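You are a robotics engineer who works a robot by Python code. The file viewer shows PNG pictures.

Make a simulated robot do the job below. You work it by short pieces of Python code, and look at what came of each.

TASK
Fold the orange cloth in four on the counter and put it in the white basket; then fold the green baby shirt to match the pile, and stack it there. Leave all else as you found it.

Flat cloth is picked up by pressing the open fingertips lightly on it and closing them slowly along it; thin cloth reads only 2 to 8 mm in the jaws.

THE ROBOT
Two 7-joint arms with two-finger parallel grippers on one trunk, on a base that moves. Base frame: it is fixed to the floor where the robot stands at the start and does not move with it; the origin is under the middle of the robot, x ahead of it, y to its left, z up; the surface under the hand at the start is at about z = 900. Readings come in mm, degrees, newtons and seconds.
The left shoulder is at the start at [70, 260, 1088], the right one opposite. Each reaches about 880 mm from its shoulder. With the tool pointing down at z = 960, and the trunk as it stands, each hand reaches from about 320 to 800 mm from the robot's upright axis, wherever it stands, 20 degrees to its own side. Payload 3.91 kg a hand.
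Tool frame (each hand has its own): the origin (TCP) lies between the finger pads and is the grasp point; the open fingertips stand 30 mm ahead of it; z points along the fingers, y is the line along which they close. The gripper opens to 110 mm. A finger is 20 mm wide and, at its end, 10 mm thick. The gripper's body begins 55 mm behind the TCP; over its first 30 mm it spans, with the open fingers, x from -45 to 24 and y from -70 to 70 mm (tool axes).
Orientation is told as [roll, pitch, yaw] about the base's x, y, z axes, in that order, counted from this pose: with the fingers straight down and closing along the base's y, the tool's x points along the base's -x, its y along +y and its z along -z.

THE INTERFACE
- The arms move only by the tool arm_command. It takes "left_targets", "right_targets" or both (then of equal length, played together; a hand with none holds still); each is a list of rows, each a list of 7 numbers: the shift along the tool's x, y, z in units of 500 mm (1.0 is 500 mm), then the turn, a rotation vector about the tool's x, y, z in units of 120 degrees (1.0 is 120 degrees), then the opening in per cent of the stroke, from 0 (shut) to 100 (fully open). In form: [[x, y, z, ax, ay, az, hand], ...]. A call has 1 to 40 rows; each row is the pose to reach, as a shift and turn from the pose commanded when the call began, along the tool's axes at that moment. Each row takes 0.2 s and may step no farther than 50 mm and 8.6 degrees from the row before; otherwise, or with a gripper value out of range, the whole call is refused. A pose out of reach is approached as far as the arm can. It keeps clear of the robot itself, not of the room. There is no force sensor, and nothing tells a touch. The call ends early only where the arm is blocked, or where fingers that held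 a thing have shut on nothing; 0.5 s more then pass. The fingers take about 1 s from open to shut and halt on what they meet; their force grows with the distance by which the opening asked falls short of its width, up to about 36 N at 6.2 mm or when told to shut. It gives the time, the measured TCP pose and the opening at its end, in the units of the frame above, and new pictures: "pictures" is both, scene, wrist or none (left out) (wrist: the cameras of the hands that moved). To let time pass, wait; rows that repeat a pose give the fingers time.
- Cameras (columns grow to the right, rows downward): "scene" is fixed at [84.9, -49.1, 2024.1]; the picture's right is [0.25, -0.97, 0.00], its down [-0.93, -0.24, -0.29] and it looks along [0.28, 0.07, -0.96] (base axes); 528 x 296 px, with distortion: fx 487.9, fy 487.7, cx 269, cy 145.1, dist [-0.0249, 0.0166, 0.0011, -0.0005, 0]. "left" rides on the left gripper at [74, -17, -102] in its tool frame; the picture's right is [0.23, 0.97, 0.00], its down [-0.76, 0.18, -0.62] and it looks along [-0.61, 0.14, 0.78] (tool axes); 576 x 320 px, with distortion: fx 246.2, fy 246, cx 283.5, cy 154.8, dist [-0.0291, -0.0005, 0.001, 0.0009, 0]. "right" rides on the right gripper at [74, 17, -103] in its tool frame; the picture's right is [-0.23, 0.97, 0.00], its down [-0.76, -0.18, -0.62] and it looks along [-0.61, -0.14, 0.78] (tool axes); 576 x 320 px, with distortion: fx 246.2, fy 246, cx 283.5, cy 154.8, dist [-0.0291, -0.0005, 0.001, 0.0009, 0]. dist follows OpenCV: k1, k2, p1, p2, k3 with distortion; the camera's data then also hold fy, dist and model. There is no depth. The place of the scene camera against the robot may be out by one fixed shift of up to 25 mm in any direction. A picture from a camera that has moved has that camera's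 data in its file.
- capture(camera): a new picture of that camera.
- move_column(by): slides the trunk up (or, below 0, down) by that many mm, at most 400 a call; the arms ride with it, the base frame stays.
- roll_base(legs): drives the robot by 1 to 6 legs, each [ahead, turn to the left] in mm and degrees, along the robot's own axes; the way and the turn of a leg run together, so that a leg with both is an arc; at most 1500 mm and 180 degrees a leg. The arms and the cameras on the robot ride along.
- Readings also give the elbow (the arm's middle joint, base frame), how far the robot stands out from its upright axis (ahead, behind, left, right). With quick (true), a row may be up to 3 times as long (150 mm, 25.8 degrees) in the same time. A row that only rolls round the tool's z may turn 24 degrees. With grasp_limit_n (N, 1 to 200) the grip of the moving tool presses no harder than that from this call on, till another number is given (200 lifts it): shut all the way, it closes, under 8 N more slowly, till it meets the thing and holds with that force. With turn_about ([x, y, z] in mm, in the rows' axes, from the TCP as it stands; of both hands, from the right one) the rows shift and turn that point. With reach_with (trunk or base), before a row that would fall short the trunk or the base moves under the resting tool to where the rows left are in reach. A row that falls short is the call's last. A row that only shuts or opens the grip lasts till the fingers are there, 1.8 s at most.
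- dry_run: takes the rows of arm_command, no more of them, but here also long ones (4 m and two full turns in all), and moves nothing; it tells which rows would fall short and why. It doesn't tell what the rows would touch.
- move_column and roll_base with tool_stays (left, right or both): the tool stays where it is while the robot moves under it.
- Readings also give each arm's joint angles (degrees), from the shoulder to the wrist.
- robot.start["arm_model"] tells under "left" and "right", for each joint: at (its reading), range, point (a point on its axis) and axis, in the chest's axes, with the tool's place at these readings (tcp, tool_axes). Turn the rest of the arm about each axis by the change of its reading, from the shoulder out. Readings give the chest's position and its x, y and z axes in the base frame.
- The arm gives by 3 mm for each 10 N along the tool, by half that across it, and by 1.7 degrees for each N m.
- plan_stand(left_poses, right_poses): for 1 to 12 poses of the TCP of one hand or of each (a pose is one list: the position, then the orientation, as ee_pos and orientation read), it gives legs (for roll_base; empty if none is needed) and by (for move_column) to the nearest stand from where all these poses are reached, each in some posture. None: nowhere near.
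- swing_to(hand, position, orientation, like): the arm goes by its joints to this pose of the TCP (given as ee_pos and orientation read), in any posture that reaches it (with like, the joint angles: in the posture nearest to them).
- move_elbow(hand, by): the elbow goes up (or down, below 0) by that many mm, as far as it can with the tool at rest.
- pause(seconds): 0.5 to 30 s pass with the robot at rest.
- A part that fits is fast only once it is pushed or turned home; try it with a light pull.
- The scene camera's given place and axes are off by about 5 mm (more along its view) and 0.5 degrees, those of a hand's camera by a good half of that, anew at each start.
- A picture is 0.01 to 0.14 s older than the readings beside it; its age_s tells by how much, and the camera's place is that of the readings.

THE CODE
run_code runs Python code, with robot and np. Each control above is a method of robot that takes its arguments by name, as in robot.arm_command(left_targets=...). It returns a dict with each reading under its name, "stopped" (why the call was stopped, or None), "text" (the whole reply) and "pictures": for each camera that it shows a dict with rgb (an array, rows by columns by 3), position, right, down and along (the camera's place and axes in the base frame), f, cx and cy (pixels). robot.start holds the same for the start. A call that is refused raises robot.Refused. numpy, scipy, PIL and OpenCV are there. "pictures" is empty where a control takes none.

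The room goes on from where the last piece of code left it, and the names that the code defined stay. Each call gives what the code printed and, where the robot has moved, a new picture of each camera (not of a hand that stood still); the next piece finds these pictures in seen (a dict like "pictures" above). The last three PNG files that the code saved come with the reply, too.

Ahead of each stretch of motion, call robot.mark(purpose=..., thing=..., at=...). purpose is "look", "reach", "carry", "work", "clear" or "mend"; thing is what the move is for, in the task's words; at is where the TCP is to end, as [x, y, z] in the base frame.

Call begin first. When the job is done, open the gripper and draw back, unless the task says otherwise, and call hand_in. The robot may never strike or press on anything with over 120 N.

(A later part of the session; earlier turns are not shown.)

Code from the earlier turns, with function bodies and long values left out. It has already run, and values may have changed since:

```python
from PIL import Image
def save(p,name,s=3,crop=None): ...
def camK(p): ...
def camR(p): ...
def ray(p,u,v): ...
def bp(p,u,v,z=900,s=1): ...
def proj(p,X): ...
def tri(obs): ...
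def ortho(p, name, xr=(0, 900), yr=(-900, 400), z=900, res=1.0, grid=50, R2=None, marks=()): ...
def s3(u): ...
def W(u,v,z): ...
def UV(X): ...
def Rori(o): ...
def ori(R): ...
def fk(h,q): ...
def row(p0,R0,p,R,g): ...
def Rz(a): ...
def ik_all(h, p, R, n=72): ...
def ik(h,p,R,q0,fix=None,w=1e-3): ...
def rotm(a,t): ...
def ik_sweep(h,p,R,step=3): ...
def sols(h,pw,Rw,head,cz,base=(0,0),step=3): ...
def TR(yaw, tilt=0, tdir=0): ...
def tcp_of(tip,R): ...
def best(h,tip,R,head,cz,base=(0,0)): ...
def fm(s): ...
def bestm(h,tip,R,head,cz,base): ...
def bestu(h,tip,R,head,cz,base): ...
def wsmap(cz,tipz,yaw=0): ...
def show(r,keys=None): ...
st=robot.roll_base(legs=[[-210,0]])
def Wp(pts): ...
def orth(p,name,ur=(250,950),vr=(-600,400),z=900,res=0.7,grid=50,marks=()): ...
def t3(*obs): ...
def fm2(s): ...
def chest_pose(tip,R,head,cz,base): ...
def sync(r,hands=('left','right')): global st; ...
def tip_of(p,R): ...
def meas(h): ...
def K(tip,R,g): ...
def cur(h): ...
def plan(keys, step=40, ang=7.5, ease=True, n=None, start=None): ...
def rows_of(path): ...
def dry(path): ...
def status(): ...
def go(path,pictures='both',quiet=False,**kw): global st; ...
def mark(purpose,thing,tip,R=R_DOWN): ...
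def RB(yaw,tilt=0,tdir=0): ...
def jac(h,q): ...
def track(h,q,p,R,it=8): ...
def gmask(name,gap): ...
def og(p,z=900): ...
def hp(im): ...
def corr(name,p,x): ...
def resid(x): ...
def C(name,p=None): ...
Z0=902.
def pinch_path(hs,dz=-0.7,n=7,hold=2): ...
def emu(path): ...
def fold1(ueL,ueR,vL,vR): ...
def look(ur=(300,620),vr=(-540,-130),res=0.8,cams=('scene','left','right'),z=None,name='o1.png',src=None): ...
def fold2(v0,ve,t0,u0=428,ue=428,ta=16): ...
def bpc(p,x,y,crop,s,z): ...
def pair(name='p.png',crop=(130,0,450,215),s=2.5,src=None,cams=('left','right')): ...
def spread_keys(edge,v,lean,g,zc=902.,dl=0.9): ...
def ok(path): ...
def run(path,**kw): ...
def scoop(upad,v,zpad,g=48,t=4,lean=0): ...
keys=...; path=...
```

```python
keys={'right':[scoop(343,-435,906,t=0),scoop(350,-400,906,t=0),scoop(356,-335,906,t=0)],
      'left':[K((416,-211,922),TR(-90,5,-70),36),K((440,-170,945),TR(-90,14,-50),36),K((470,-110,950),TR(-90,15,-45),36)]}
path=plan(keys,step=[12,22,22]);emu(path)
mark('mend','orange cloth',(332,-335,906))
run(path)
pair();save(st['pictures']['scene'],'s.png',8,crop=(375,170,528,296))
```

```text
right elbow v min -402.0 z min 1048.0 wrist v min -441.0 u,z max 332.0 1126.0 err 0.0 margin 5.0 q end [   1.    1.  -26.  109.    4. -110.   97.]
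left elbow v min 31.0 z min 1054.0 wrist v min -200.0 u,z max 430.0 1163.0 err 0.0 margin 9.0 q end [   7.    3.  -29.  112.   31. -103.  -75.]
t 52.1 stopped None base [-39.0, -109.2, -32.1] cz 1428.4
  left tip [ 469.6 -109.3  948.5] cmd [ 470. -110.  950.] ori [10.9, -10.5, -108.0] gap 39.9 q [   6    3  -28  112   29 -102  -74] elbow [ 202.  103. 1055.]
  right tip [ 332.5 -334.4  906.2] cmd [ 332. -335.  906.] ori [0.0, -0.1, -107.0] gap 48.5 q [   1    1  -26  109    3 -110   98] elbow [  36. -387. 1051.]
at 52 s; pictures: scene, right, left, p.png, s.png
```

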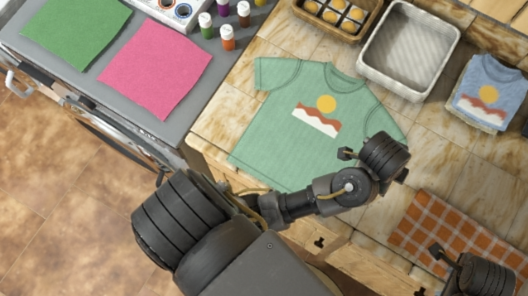

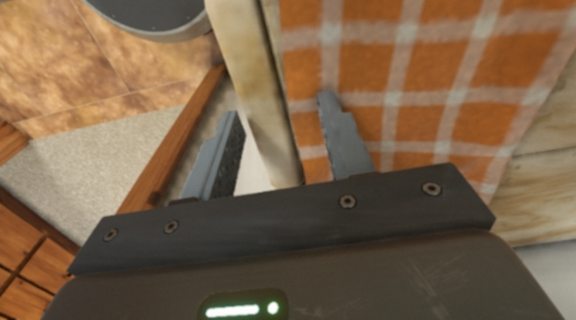

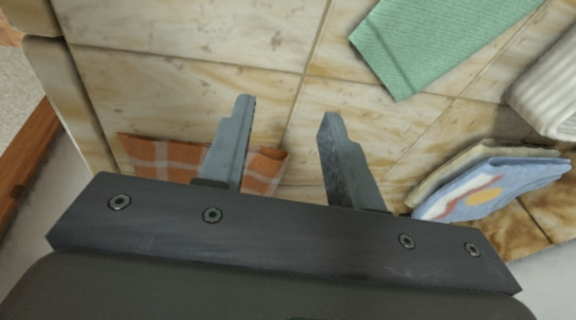

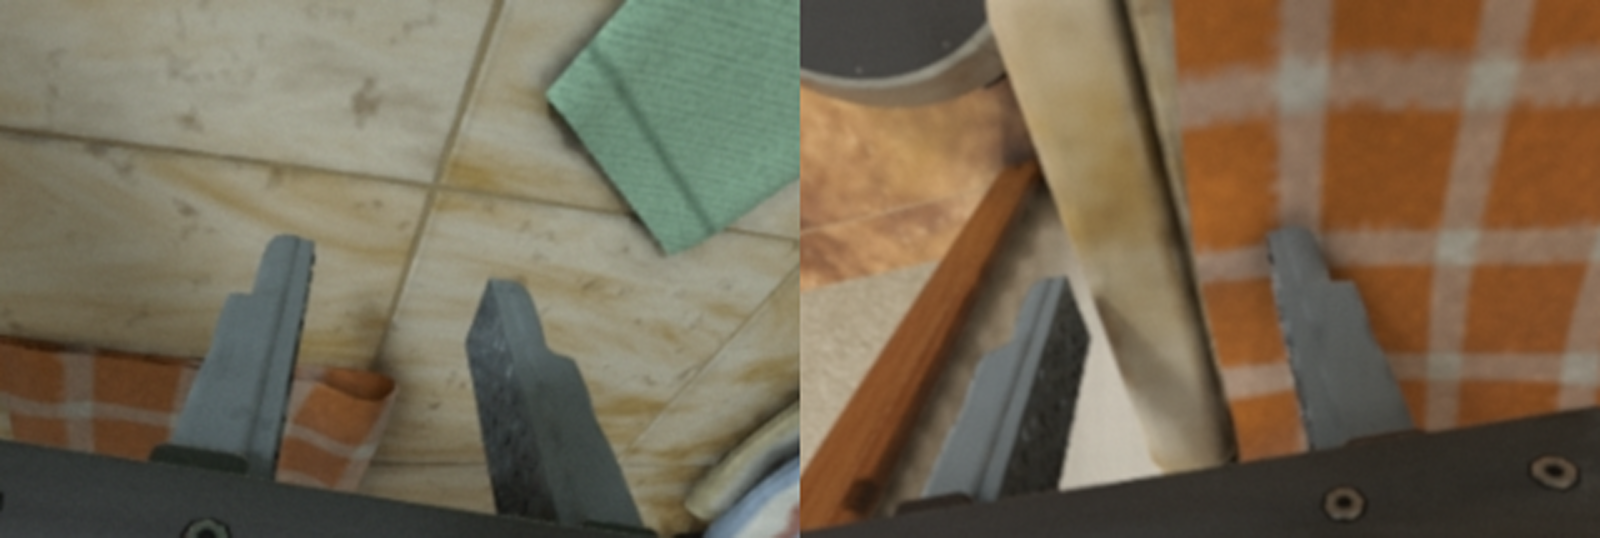

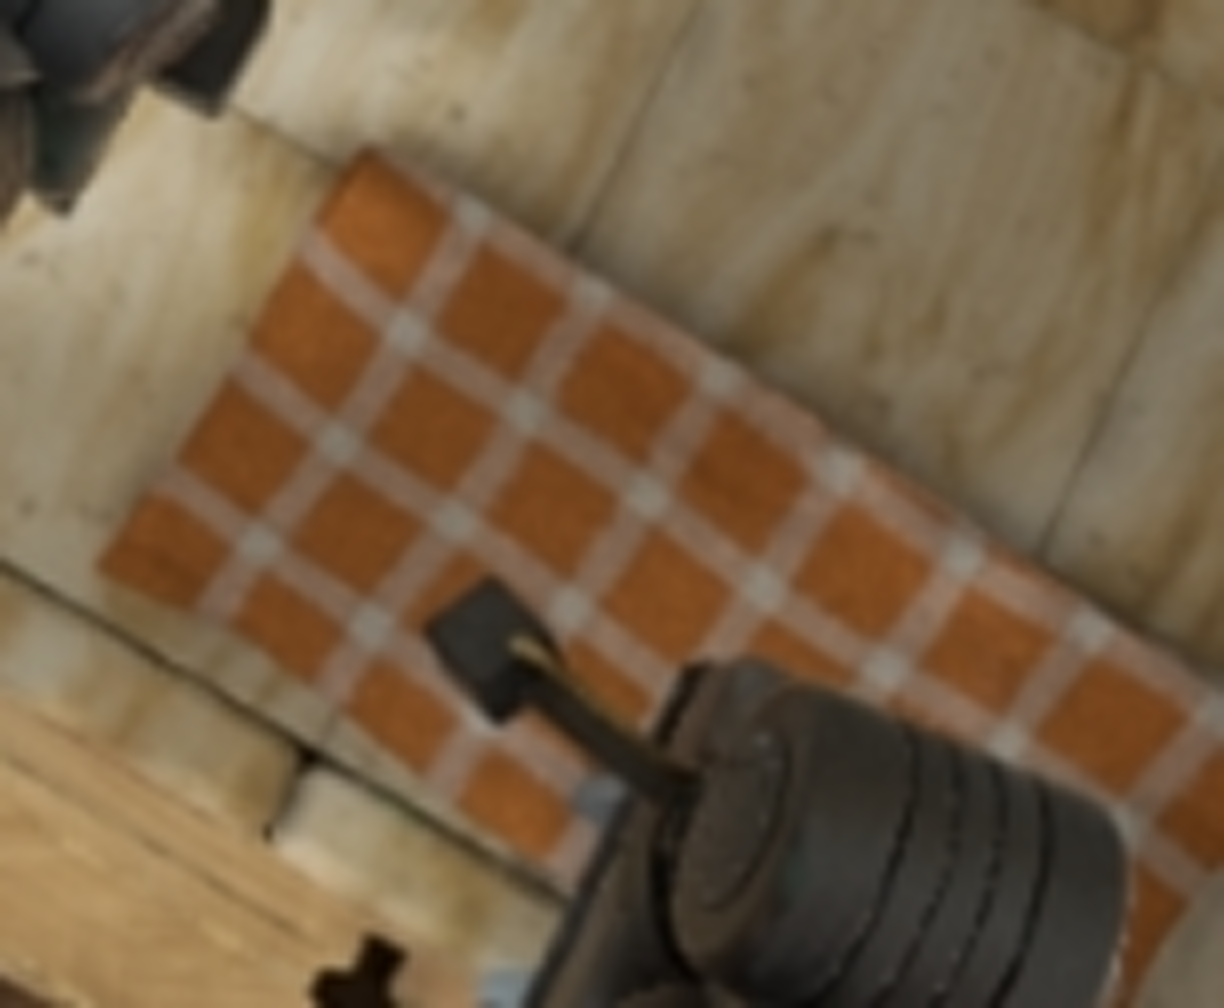

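```python
keys={'right':[K((340,-342,922),TR(-88,7,-10),40),K((375,-395,945),TR(-50,18,-5),30),K((405,-455,935),TR(-5,17,0),28),K((411,-462,920),TR(0,12,0),28)]}
path=plan(keys,step=[15,35,35,15]);emu(path)
mark('reach','orange cloth',(411,-462,903))
run(path)
look(ur=(300,540),res=0.5,cams=('scene','right'))
```

```text
right elbow v min -407.0 z min 1049.0 wrist v min -462.0 u,z max 365.0 1155.0 err 0.0 margin 6.0 q end [  7.  -7.   7. 104. -18. -99.  -4.]
t 55.8 stopped None base [-39.0, -109.2, -32.1] cz 1428.4
  left tip [ 469.2 -109.6  948.6] cmd [ 470. -110.  950.] ori [10.9, -10.5, -108.0] gap 39.9 q [   6    3  -28  112   29 -102  -74] elbow [ 202.  104. 1055.]
  right tip [ 411.2 -462.2  920.8] cmd [ 411. -462.  920.] ori [-0.3, -11.8, -17.0] gap 31.4 q [  7  -6   6 104 -17 -99  -4] elbow [  82. -370. 1058.]
at 56 s; pictures: scene, right, o1.png
```

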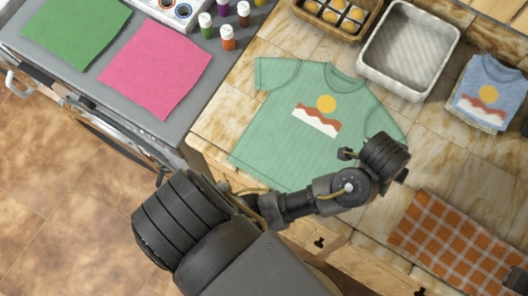

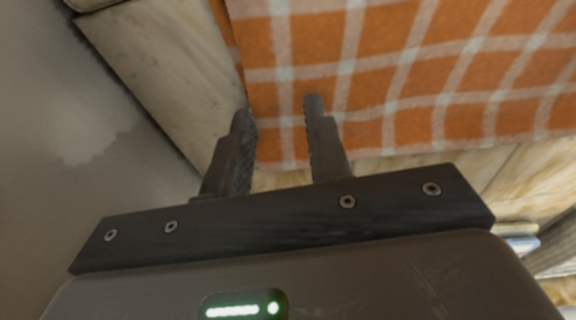

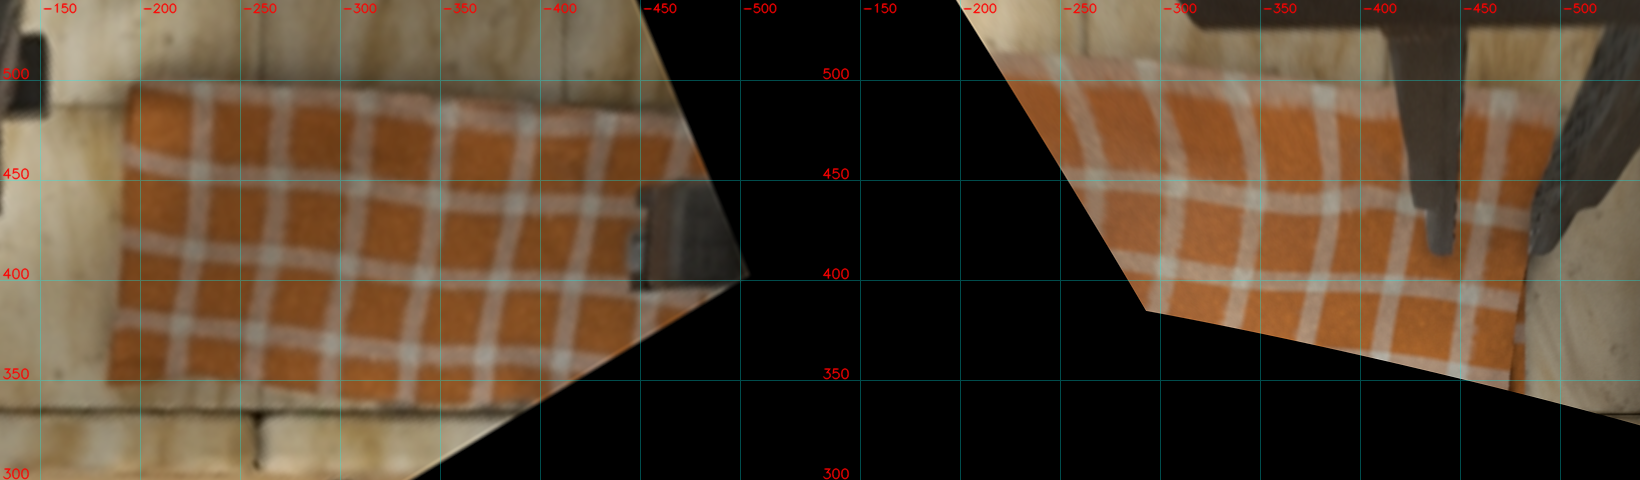

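```python
Rp=TR(-5,9,-5)
path=plan({'right':[K((411,-461,908),Rp,28),K((411,-461,901.6),Rp,28)]},step=[8,4],ease=False)
run(path,pictures=None)
mark('work','orange cloth',(411,-461,903),Rp)
run(pinch_path(('right',),dz=0,n=5,hold=0))
save(st['pictures']['right'],'r.png',4,crop=(150,0,450,200))
```

```text
t 57.2 stopped None base [-39.0, -109.2, -32.1] cz 1428.5
  left tip [ 469.2 -109.7  948.4] cmd [ 470. -110.  950.] ori [10.9, -10.5, -108.0] gap 39.9 q [   6    3  -28  112   29 -102  -74] elbow [ 202.  103. 1055.]
  right tip [ 411.7 -460.8  903.9] cmd [ 411.  -461.   901.6] ori [-0.4, -9.0, -22.0] gap 28.7 q [  8  -4   2 100 -15 -99   3] elbow [  83. -385. 1058.]
t 59.5 stopped None base [-39.0, -109.2, -32.1] cz 1428.4
  left tip [ 469.2 -109.6  948.5] cmd [ 470. -110.  950.] ori [10.9, -10.5, -108.0] gap 39.9 q [   6    3  -28  112   29 -102  -74] elbow [ 203.  104. 1055.]
  right tip [ 411.6 -461.1  904. ] cmd [ 411.  -461.   901.6] ori [-0.3, -9.0, -22.1] gap 0.0 q [  8  -4   2 100 -15 -99   3] elbow [  83. -385. 1058.]
at 60 s; pictures: scene, right, r.png
```

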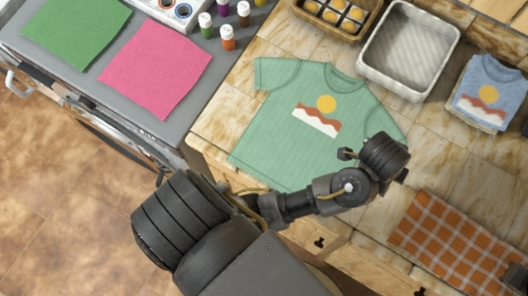

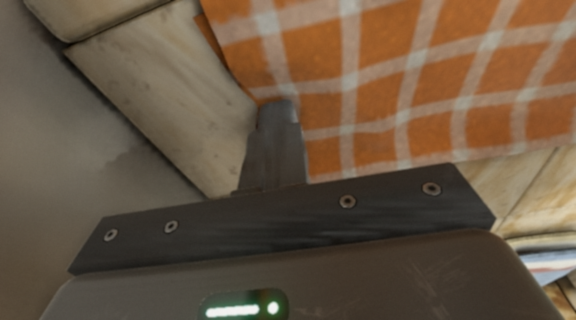

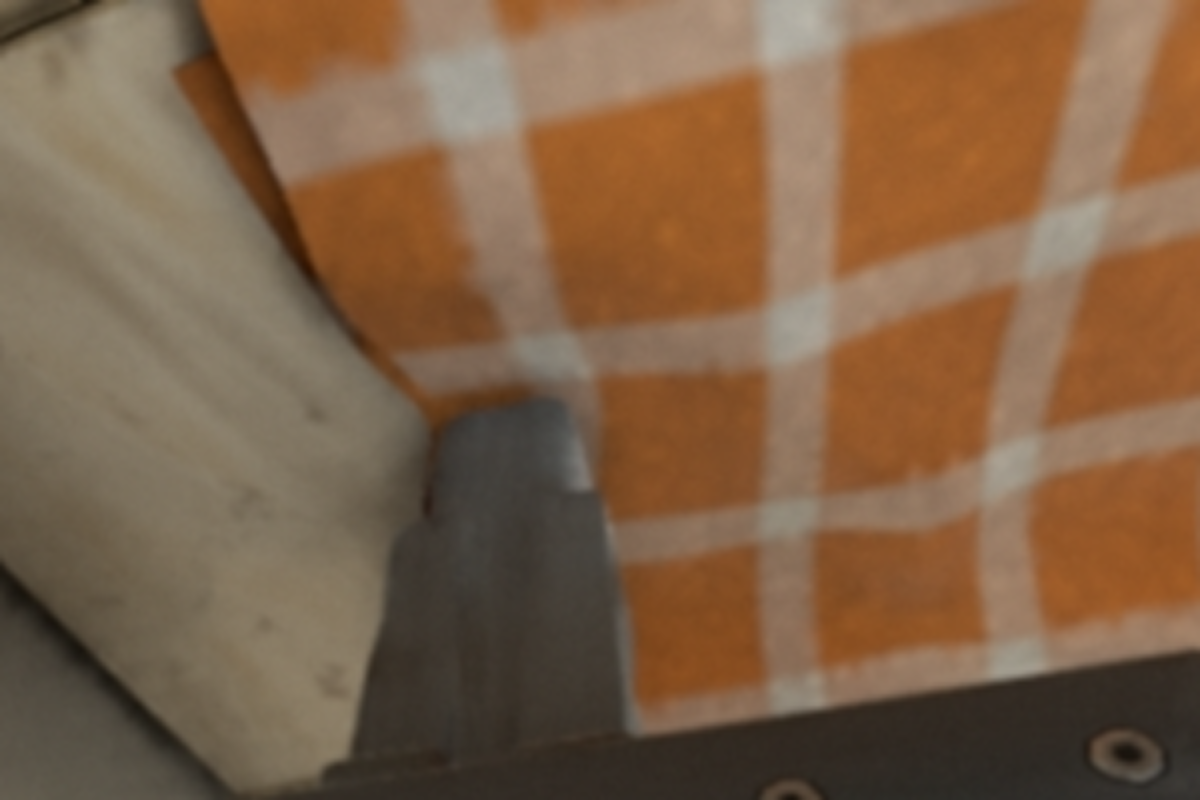

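```python
look(ur=(310,520),vr=(-520,-330),res=0.25,cams=('scene','right'),z=903)
for t in (2,4,6):
    Rp=TR(-5,t,-5)
    path=plan({'right':[K((411,-459,915),TR(-5,9,-5),20),K((411,-452,912),TR(-5,t+2,-5),42),K((411,-452,902),Rp,42)]},step=[8,8,4],ease=False);print(t);dry(path)
```

```text
2
dry 6 rows: right hand would fall short: row 3, 4, 5, 6 (row 3: the arm would meet the robot's body; short by 6.0 mm and 4.0 degrees; another posture of the arm reaches the last pose; with reach_with the robot looks for a place from which the rows are in reach)
4
dry 6 rows: every row is in reach
6
dry 6 rows: every row is in reach
at 60 s; pictures: scene, o1.png
```

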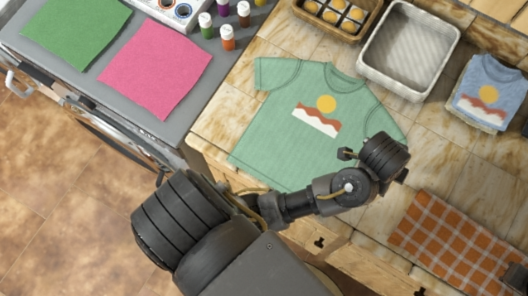

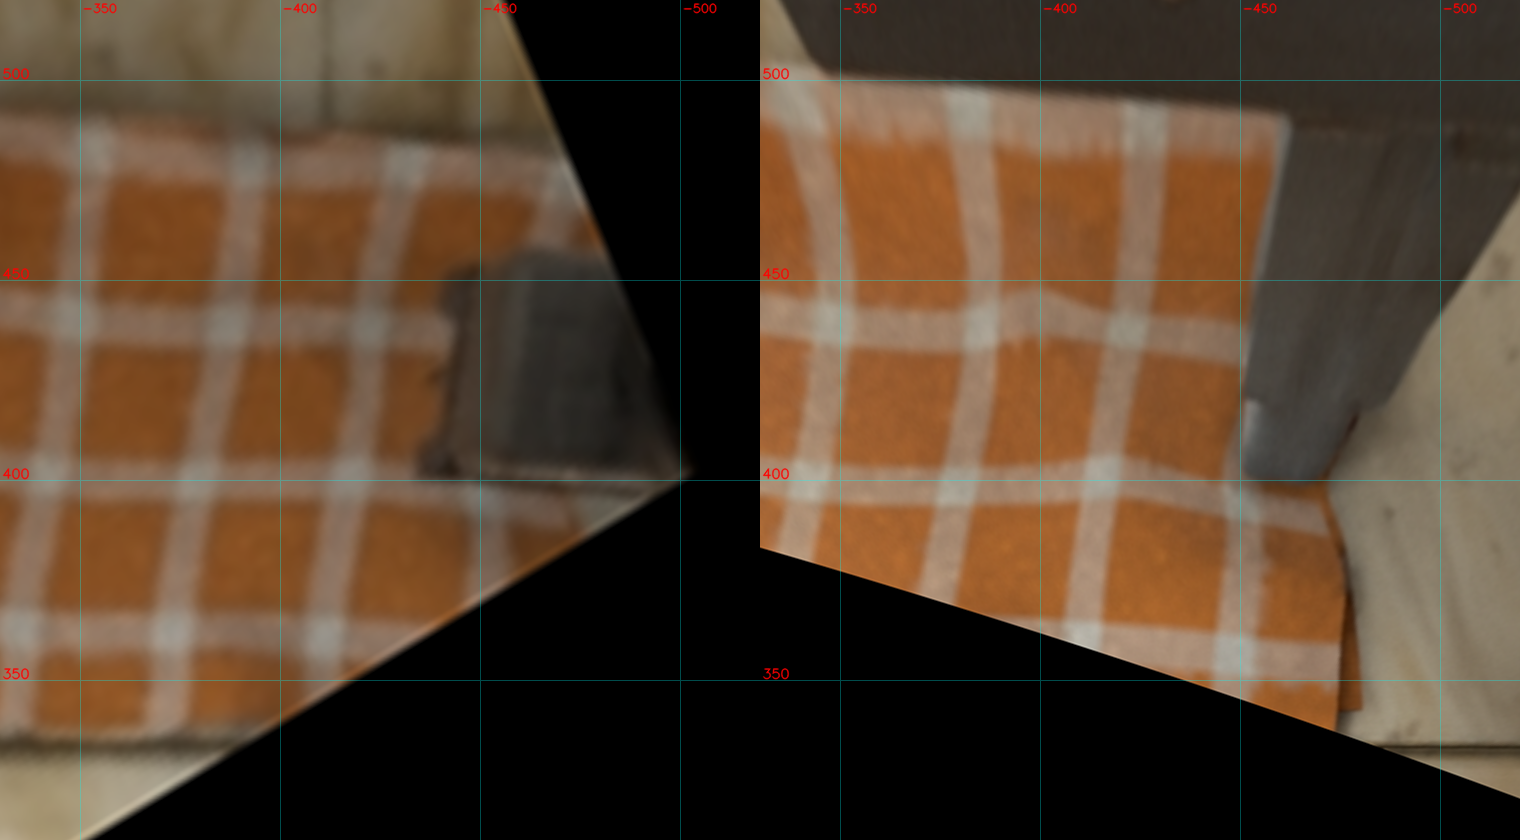

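```python
Rp=TR(-5,5,-5)
path=plan({'right':[K((411,-460,911),TR(-5,8,-5),8),K((411,-454,912),TR(-5,7,-5),41)]},step=[5,3],ease=False)
mark('mend','orange cloth',(411,-452,903),Rp)
run(path)
look(ur=(310,520),vr=(-520,-330),res=0.25,cams=('right',),z=903)
```

```text
t 61.0 stopped None base [-39.0, -109.2, -32.1] cz 1428.4
  left tip [ 469.5 -109.7  948.4] cmd [ 470. -110.  950.] ori [10.9, -10.5, -108.0] gap 39.9 q [   6    3  -28  112   29 -102  -74] elbow [ 203.  104. 1055.]
  right tip [ 411.5 -454.3  911.7] cmd [ 411. -454.  912.] ori [0.0, -6.9, -22.2] gap 45.2 q [  10   -6    7   99  -26 -103   10] elbow [  99. -371. 1062.]
at 61 s; pictures: scene, right, o1.png
```

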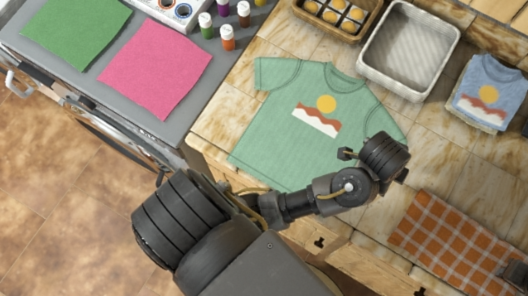

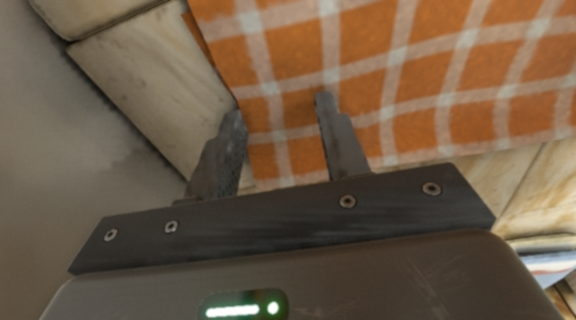

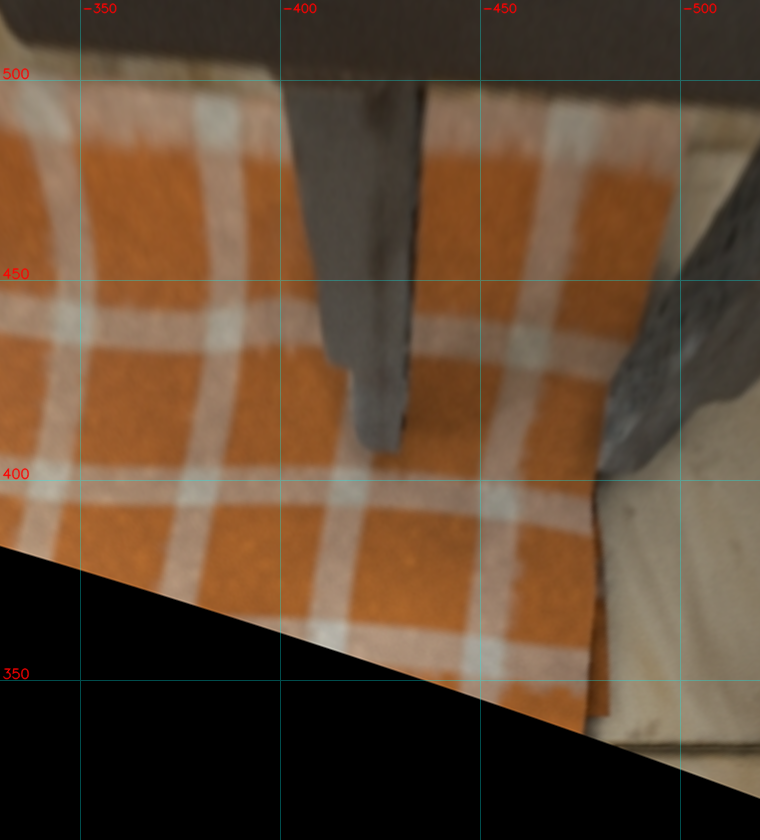

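```python
path=plan({'right':[K((411,-450.5,905),Rp,41),K((411,-450.5,901.0),Rp,41)]},step=[5,4],ease=False)
run(path,pictures=None)
mark('work','orange cloth',(411,-450.5,903),Rp)
run(pinch_path(('right',),dz=0,n=7,hold=0))
save(st['pictures']['right'],'r.png',4,crop=(150,0,450,200))
```

```text
t 62.0 stopped None base [-39.0, -109.2, -32.1] cz 1428.4
  left tip [ 469.  -109.3  948.6] cmd [ 470. -110.  950.] ori [11.0, -10.5, -108.0] gap 39.9 q [   6    3  -28  112   29 -102  -74] elbow [ 203.  104. 1055.]
  right tip [ 411.5 -450.5  903.2] cmd [ 411.  -450.5  901. ] ori [-0.2, -4.8, -22.2] gap 45.2 q [  10   -6    5   96  -26 -103   11] elbow [ 103. -376. 1064.]
t 65.3 stopped None base [-39.0, -109.2, -32.1] cz 1428.3
  left tip [ 469.2 -109.7  948.4] cmd [ 470. -110.  950.] ori [10.9, -10.5, -108.0] gap 39.9 q [   6    3  -28  112   29 -102  -74] elbow [ 203.  104. 1055.]
  right tip [ 411.5 -450.5  903.2] cmd [ 411.  -450.5  901. ] ori [0.0, -4.7, -22.1] gap 2.3 q [  10   -6    5   96  -26 -103   11] elbow [ 104. -376. 1064.]
at 65 s; pictures: scene, right, r.png
```

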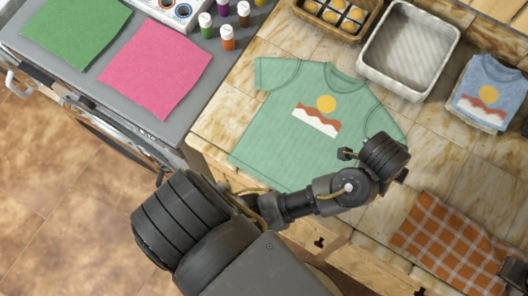

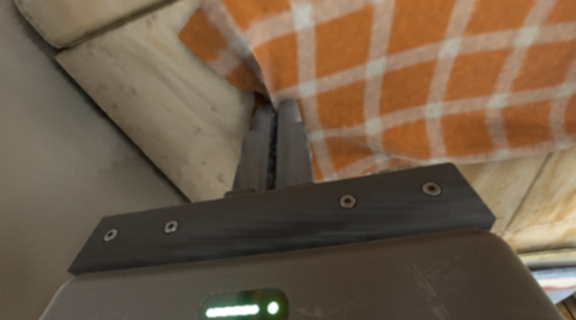

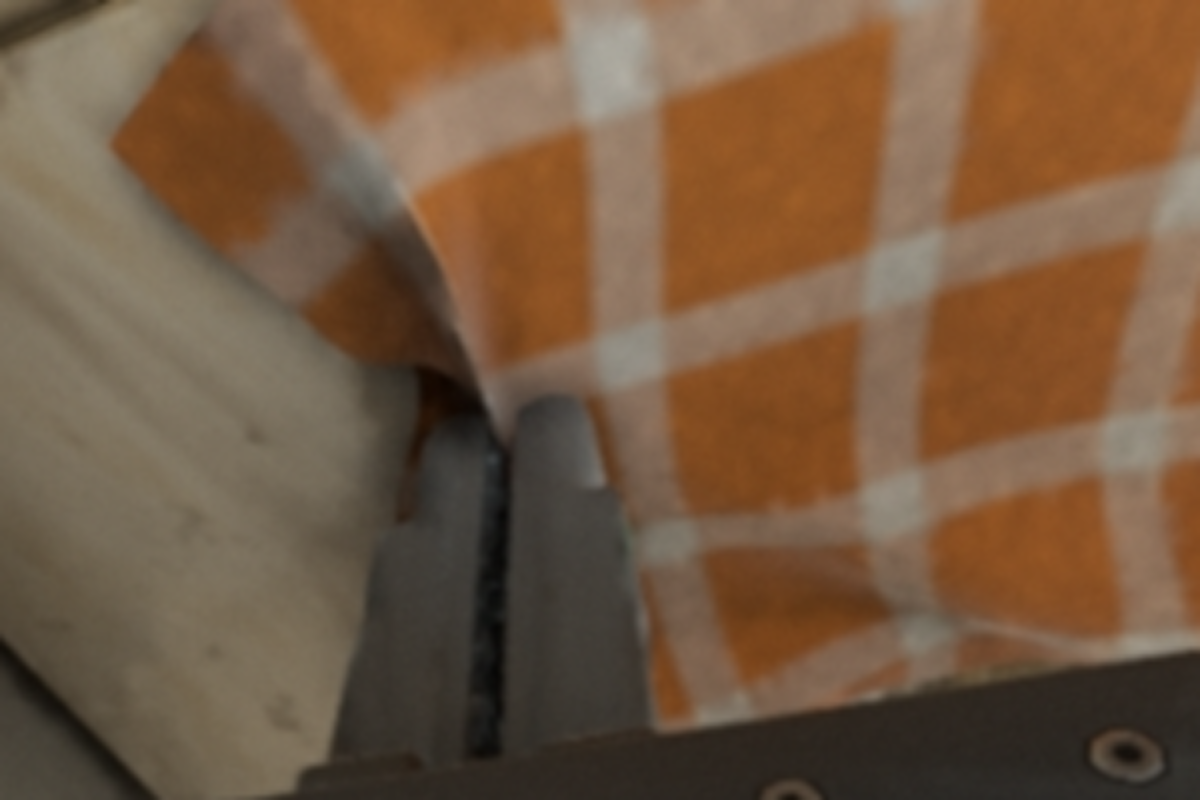

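```python
RA=st['pictures']['right'];SA=st['pictures']['scene']
def fold2(u0,v0,ue,ve):
    return [K((u0,v0+3,922),TR(-5,11,-5),0),K((u0+2,v0+25,950),TR(-5,19,-5),0),K(((u0+ue)/2,(v0+ve)/2-10,968),TR(-4,24,-5),0),K((ue,ve-40,950),TR(-3,19,-5),0),K((ue,ve,913),TR(-3,8,-5),0)]
kk=fold2(411,-450.5,424,-255)
path=plan({'right':kk[:2]},step=15)
mark('work','orange cloth',(424,-255,913))
run(path)
save(st['pictures']['right'],'r.png',3,crop=(100,0,576,220))
a=orth(C('scene',SA),None,(300,540),(-520,-160),Z0,0.5);b=orth(C('scene',st['pictures']['scene']),None,(300,540),(-520,-160),Z0,0.5)
Image.fromarray(np.hstack([a,b])).save('o1.png')
```

```text
t 66.9 stopped None base [-39.0, -109.2, -32.1] cz 1428.9
  left tip [ 469.4 -109.9  948.5] cmd [ 470. -110.  950.] ori [10.9, -10.5, -108.0] gap 39.9 q [   6    3  -28  112   29 -102  -74] elbow [ 202.  103. 1056.]
  right tip [ 413.2 -425.   950. ] cmd [ 413.  -425.5  950. ] ori [0.0, -18.9, -22.0] gap 2.3 q [  4  -8   5 112 -31 -97  14] elbow [  66. -348. 1057.]
at 67 s; pictures: scene, right, r.png, o1.png
```

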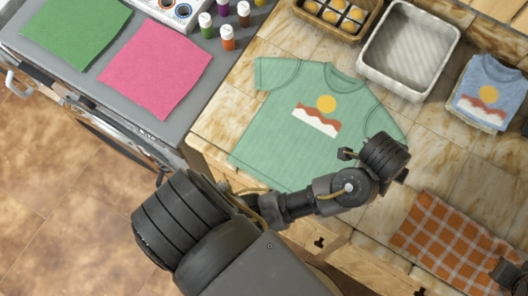

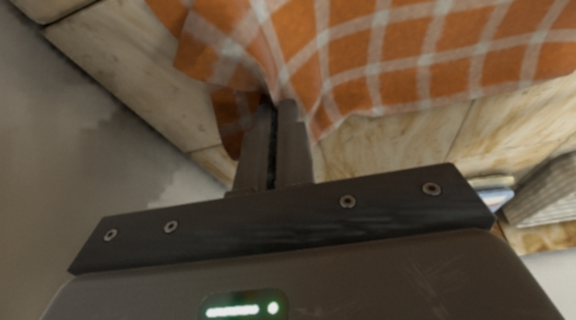

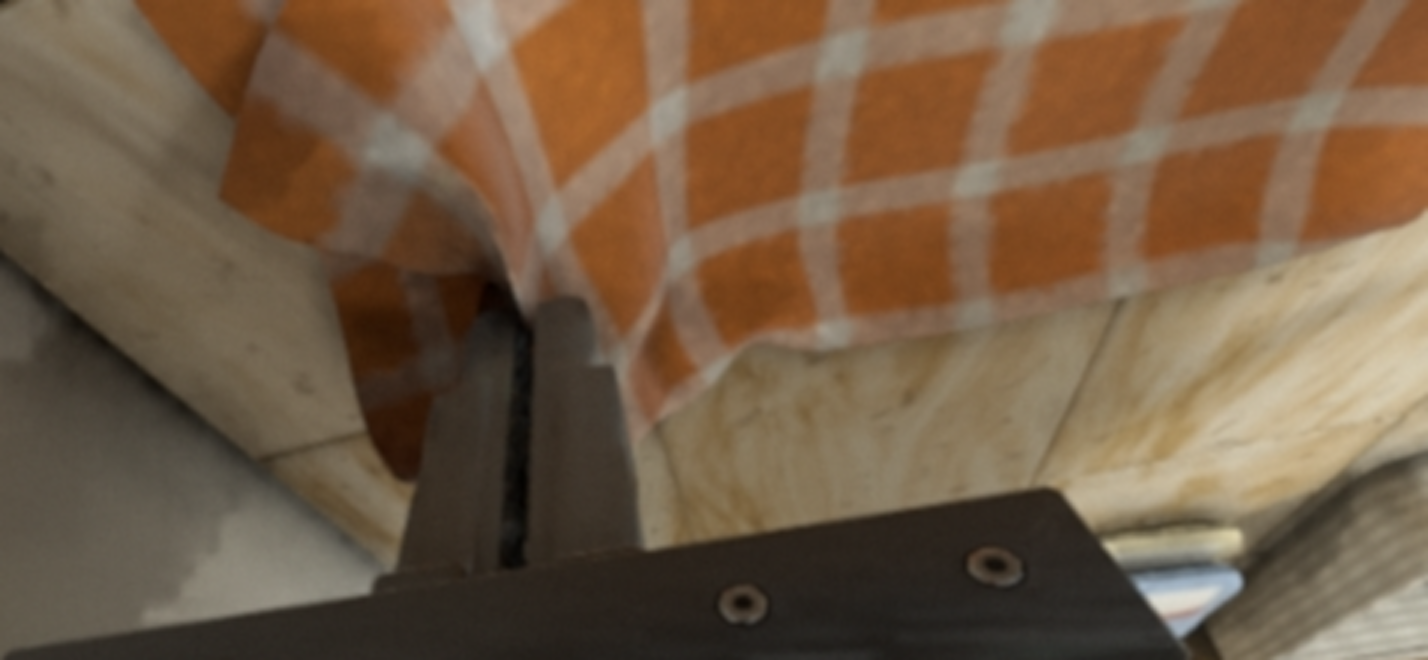

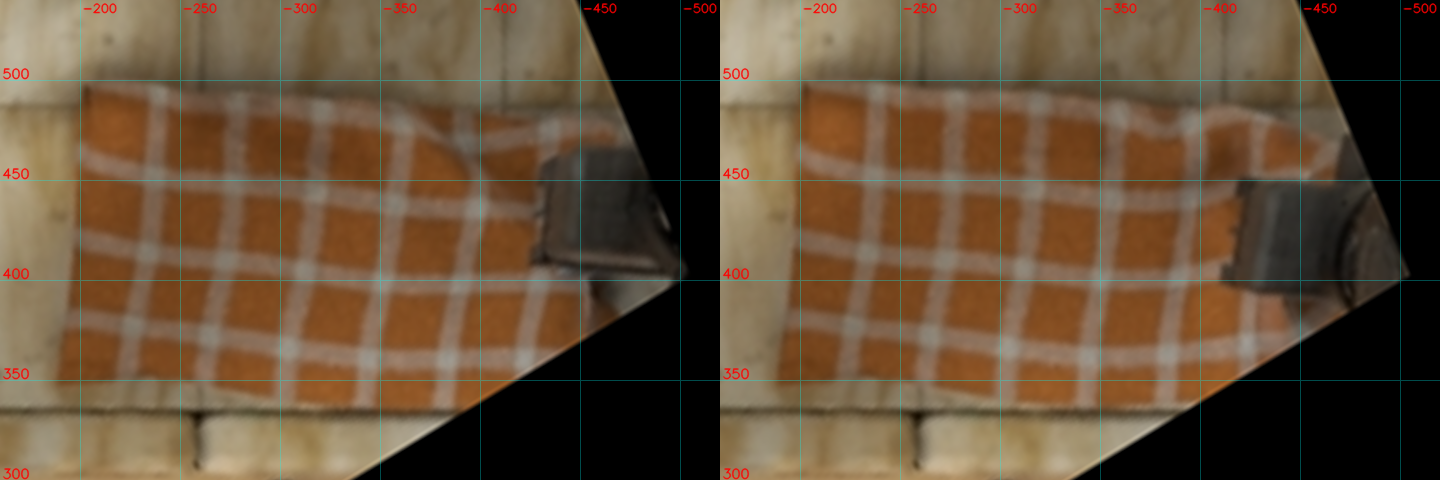

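```python
Rp=TR(-5,5,-5)
path=plan({'right':[K((412,-434,925),TR(-5,11,-5),0),K((411,-437,907),TR(-5,6,-5),0),K((411,-446,907),TR(-5,6,-5),30),K((411,-458,909),TR(-5,6,-5),62)]},step=[15,10,4,5],ease=False)
mark('mend','orange cloth',(411,-458,909),Rp)
run(path)
look(ur=(310,520),vr=(-520,-330),res=0.25,cams=('scene','right',),z=903)
```

```text
t 69.5 stopped None base [-39.0, -109.2, -32.1] cz 1429.2
  left tip [ 469.4 -110.   948.4] cmd [ 470. -110.  950.] ori [10.9, -10.5, -108.0] gap 39.9 q [   6    3  -28  111   29 -102  -74] elbow [ 202.  103. 1056.]
  right tip [ 411.6 -458.1  909.5] cmd [ 411. -458.  909.] ori [-0.2, -6.1, -21.9] gap 68.6 q [  11   -8   11   97  -36 -103   15] elbow [ 108. -367. 1066.]
at 70 s; pictures: scene, right, o1.png
```

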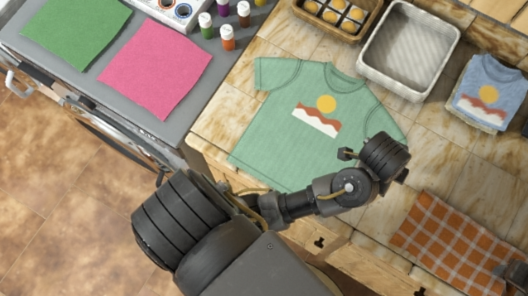

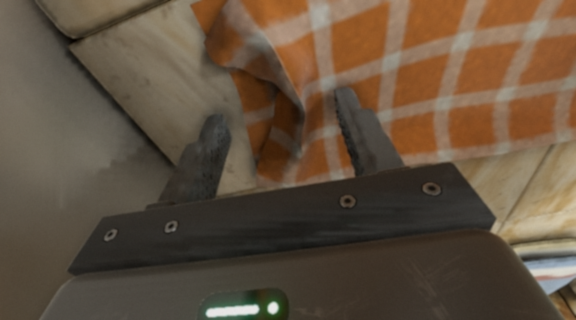

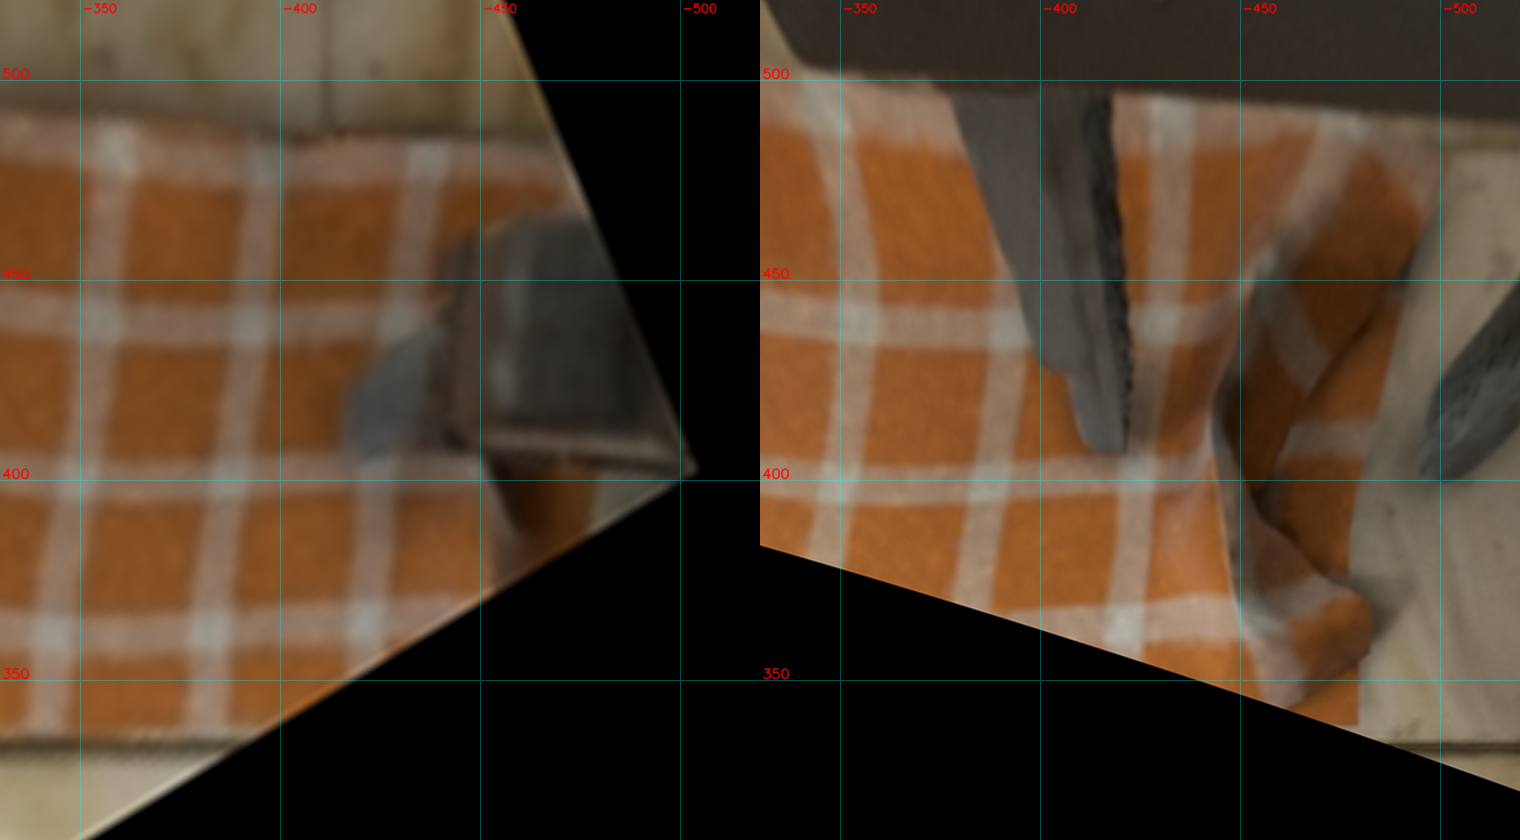

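```python
def lean(R,deg,tdir): return TR(0,deg,tdir)@TR(0).T@R
def sweepkey(vin,g,z,u=411,dl=2.0):
    ang=min(3.5,np.degrees(dl/(g+10)));d=np.array([np.sin(np.radians(-5)),-np.cos(np.radians(5))])
    return K((u+d[0]*(g/2-34),vin+d[1]*g/2,z),lean(TR(-5,5,-5),ang,85),g/1.1)
path=plan({'right':[sweepkey(-419,68,904),sweepkey(-419,68,899.3)]},step=[5,3],ease=False)
mark('work','orange cloth',(414,-420,903),Rp)
run(path,pictures=None)
path={'right':[sweepkey(-419,g,899.3) for g in np.r_[np.linspace(63,8,12),0,0,0]]}
run(path)
save(st['pictures']['right'],'r.png',3,crop=(100,0,576,220))
```

```text
t 70.8 stopped None base [-39.0, -109.2, -32.1] cz 1429.5
  left tip [ 469.2 -109.6  948.7] cmd [ 470. -110.  950.] ori [11.0, -10.5, -108.0] gap 39.9 q [   6    3  -28  111   29 -102  -74] elbow [ 202.  103. 1056.]
  right tip [ 411.4 -453.2  901.8] cmd [ 411.  -452.9  899.3] ori [1.3, -5.1, -21.9] gap 68.6 q [  12  -10   14   95  -42 -103   17] elbow [ 117. -361. 1069.]
t 73.8 stopped None base [-39.0, -109.2, -32.1] cz 1428.4
  left tip [ 468.8 -109.7  948.6] cmd [ 470. -110.  950.] ori [11.0, -10.5, -108.0] gap 39.9 q [   6    3  -28  112   29 -102  -74] elbow [ 203.  104. 1055.]
  right tip [ 415.  -420.5  904. ] cmd [ 414.  -419.   899.3] ori [3.3, -5.2, -22.5] gap 6.3 q [  10  -10    9   96  -32 -103   15] elbow [ 109. -349. 1067.]
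at 74 s; pictures: scene, right, r.png
```

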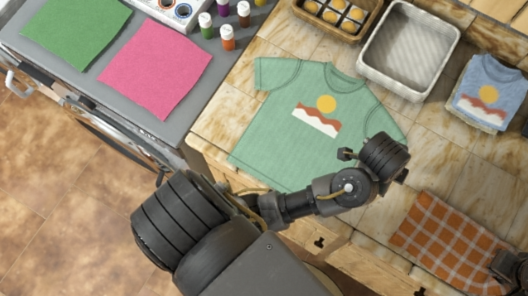

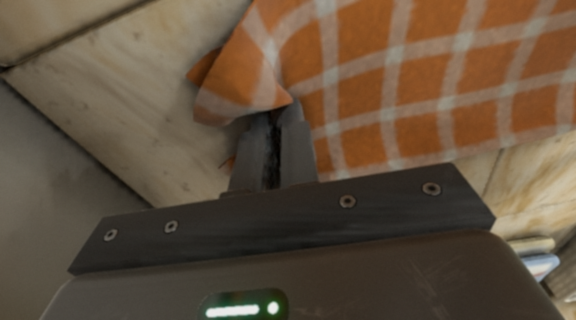

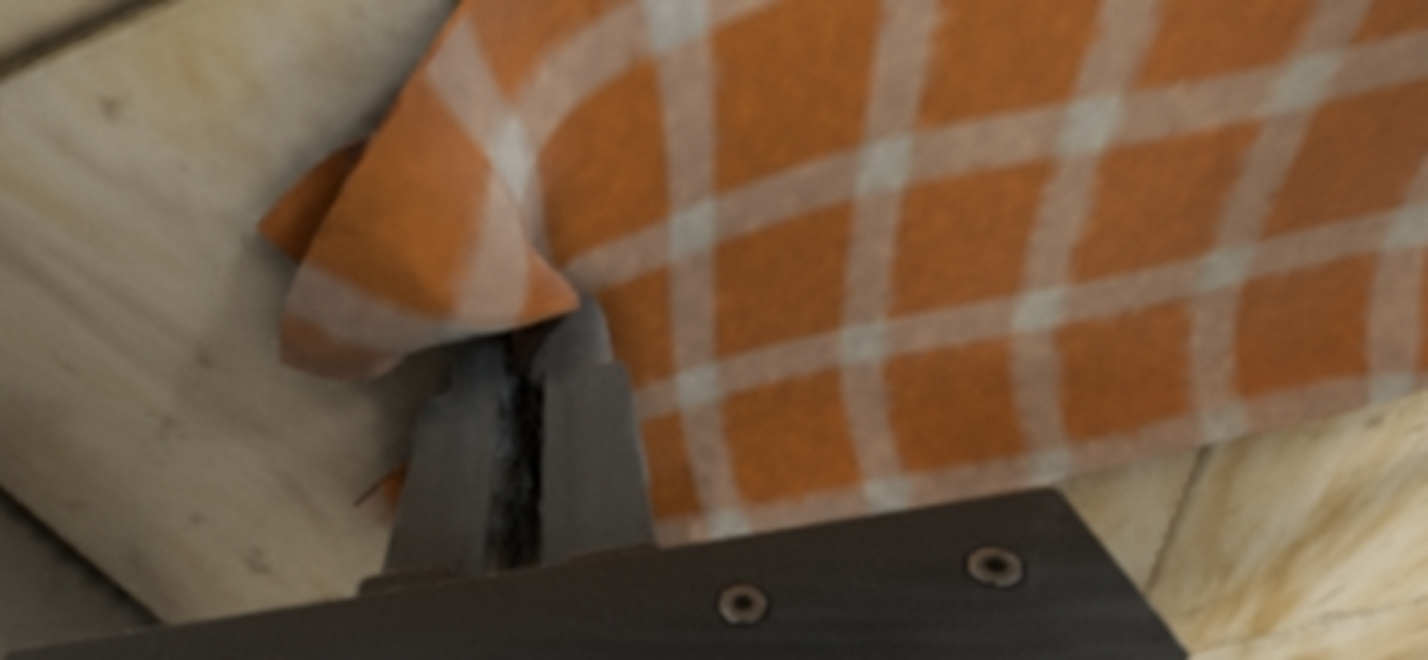

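```python
kk=[K((414,-417,922),TR(-5,11,-5),0),K((416,-395,955),TR(-5,19,-5),0),K((419,-345,972),TR(-4,24,-5),0)]
path=plan({'right':kk},step=16)
mark('work','orange cloth',(424,-258,913))
run(path)
save(st['pictures']['right'],'r.png',3,crop=(100,0,576,220));save(st['pictures']['scene'],'s.png',8,crop=(375,170,528,296))
save(robot.capture(camera='left')['pictures']['left'],'l.png',4,crop=(60,90,360,220))
```

```text
t 76.1 stopped None base [-39.0, -109.2, -32.1] cz 1428.5
  left tip [ 469.5 -109.8  948.5] cmd [ 470. -110.  950.] ori [10.9, -10.5, -108.0] gap 39.9 q [   6    3  -28  112   29 -102  -74] elbow [ 203.  104. 1055.]
  right tip [ 419.1 -345.2  971.8] cmd [ 419. -345.  972.] ori [-0.6, -24.0, -21.0] gap 4.0 q [  4  -2 -16 115 -32 -96  36] elbow [  56. -378. 1053.]
at 76 s; pictures: scene, right, r.png, s.png, l.png
```

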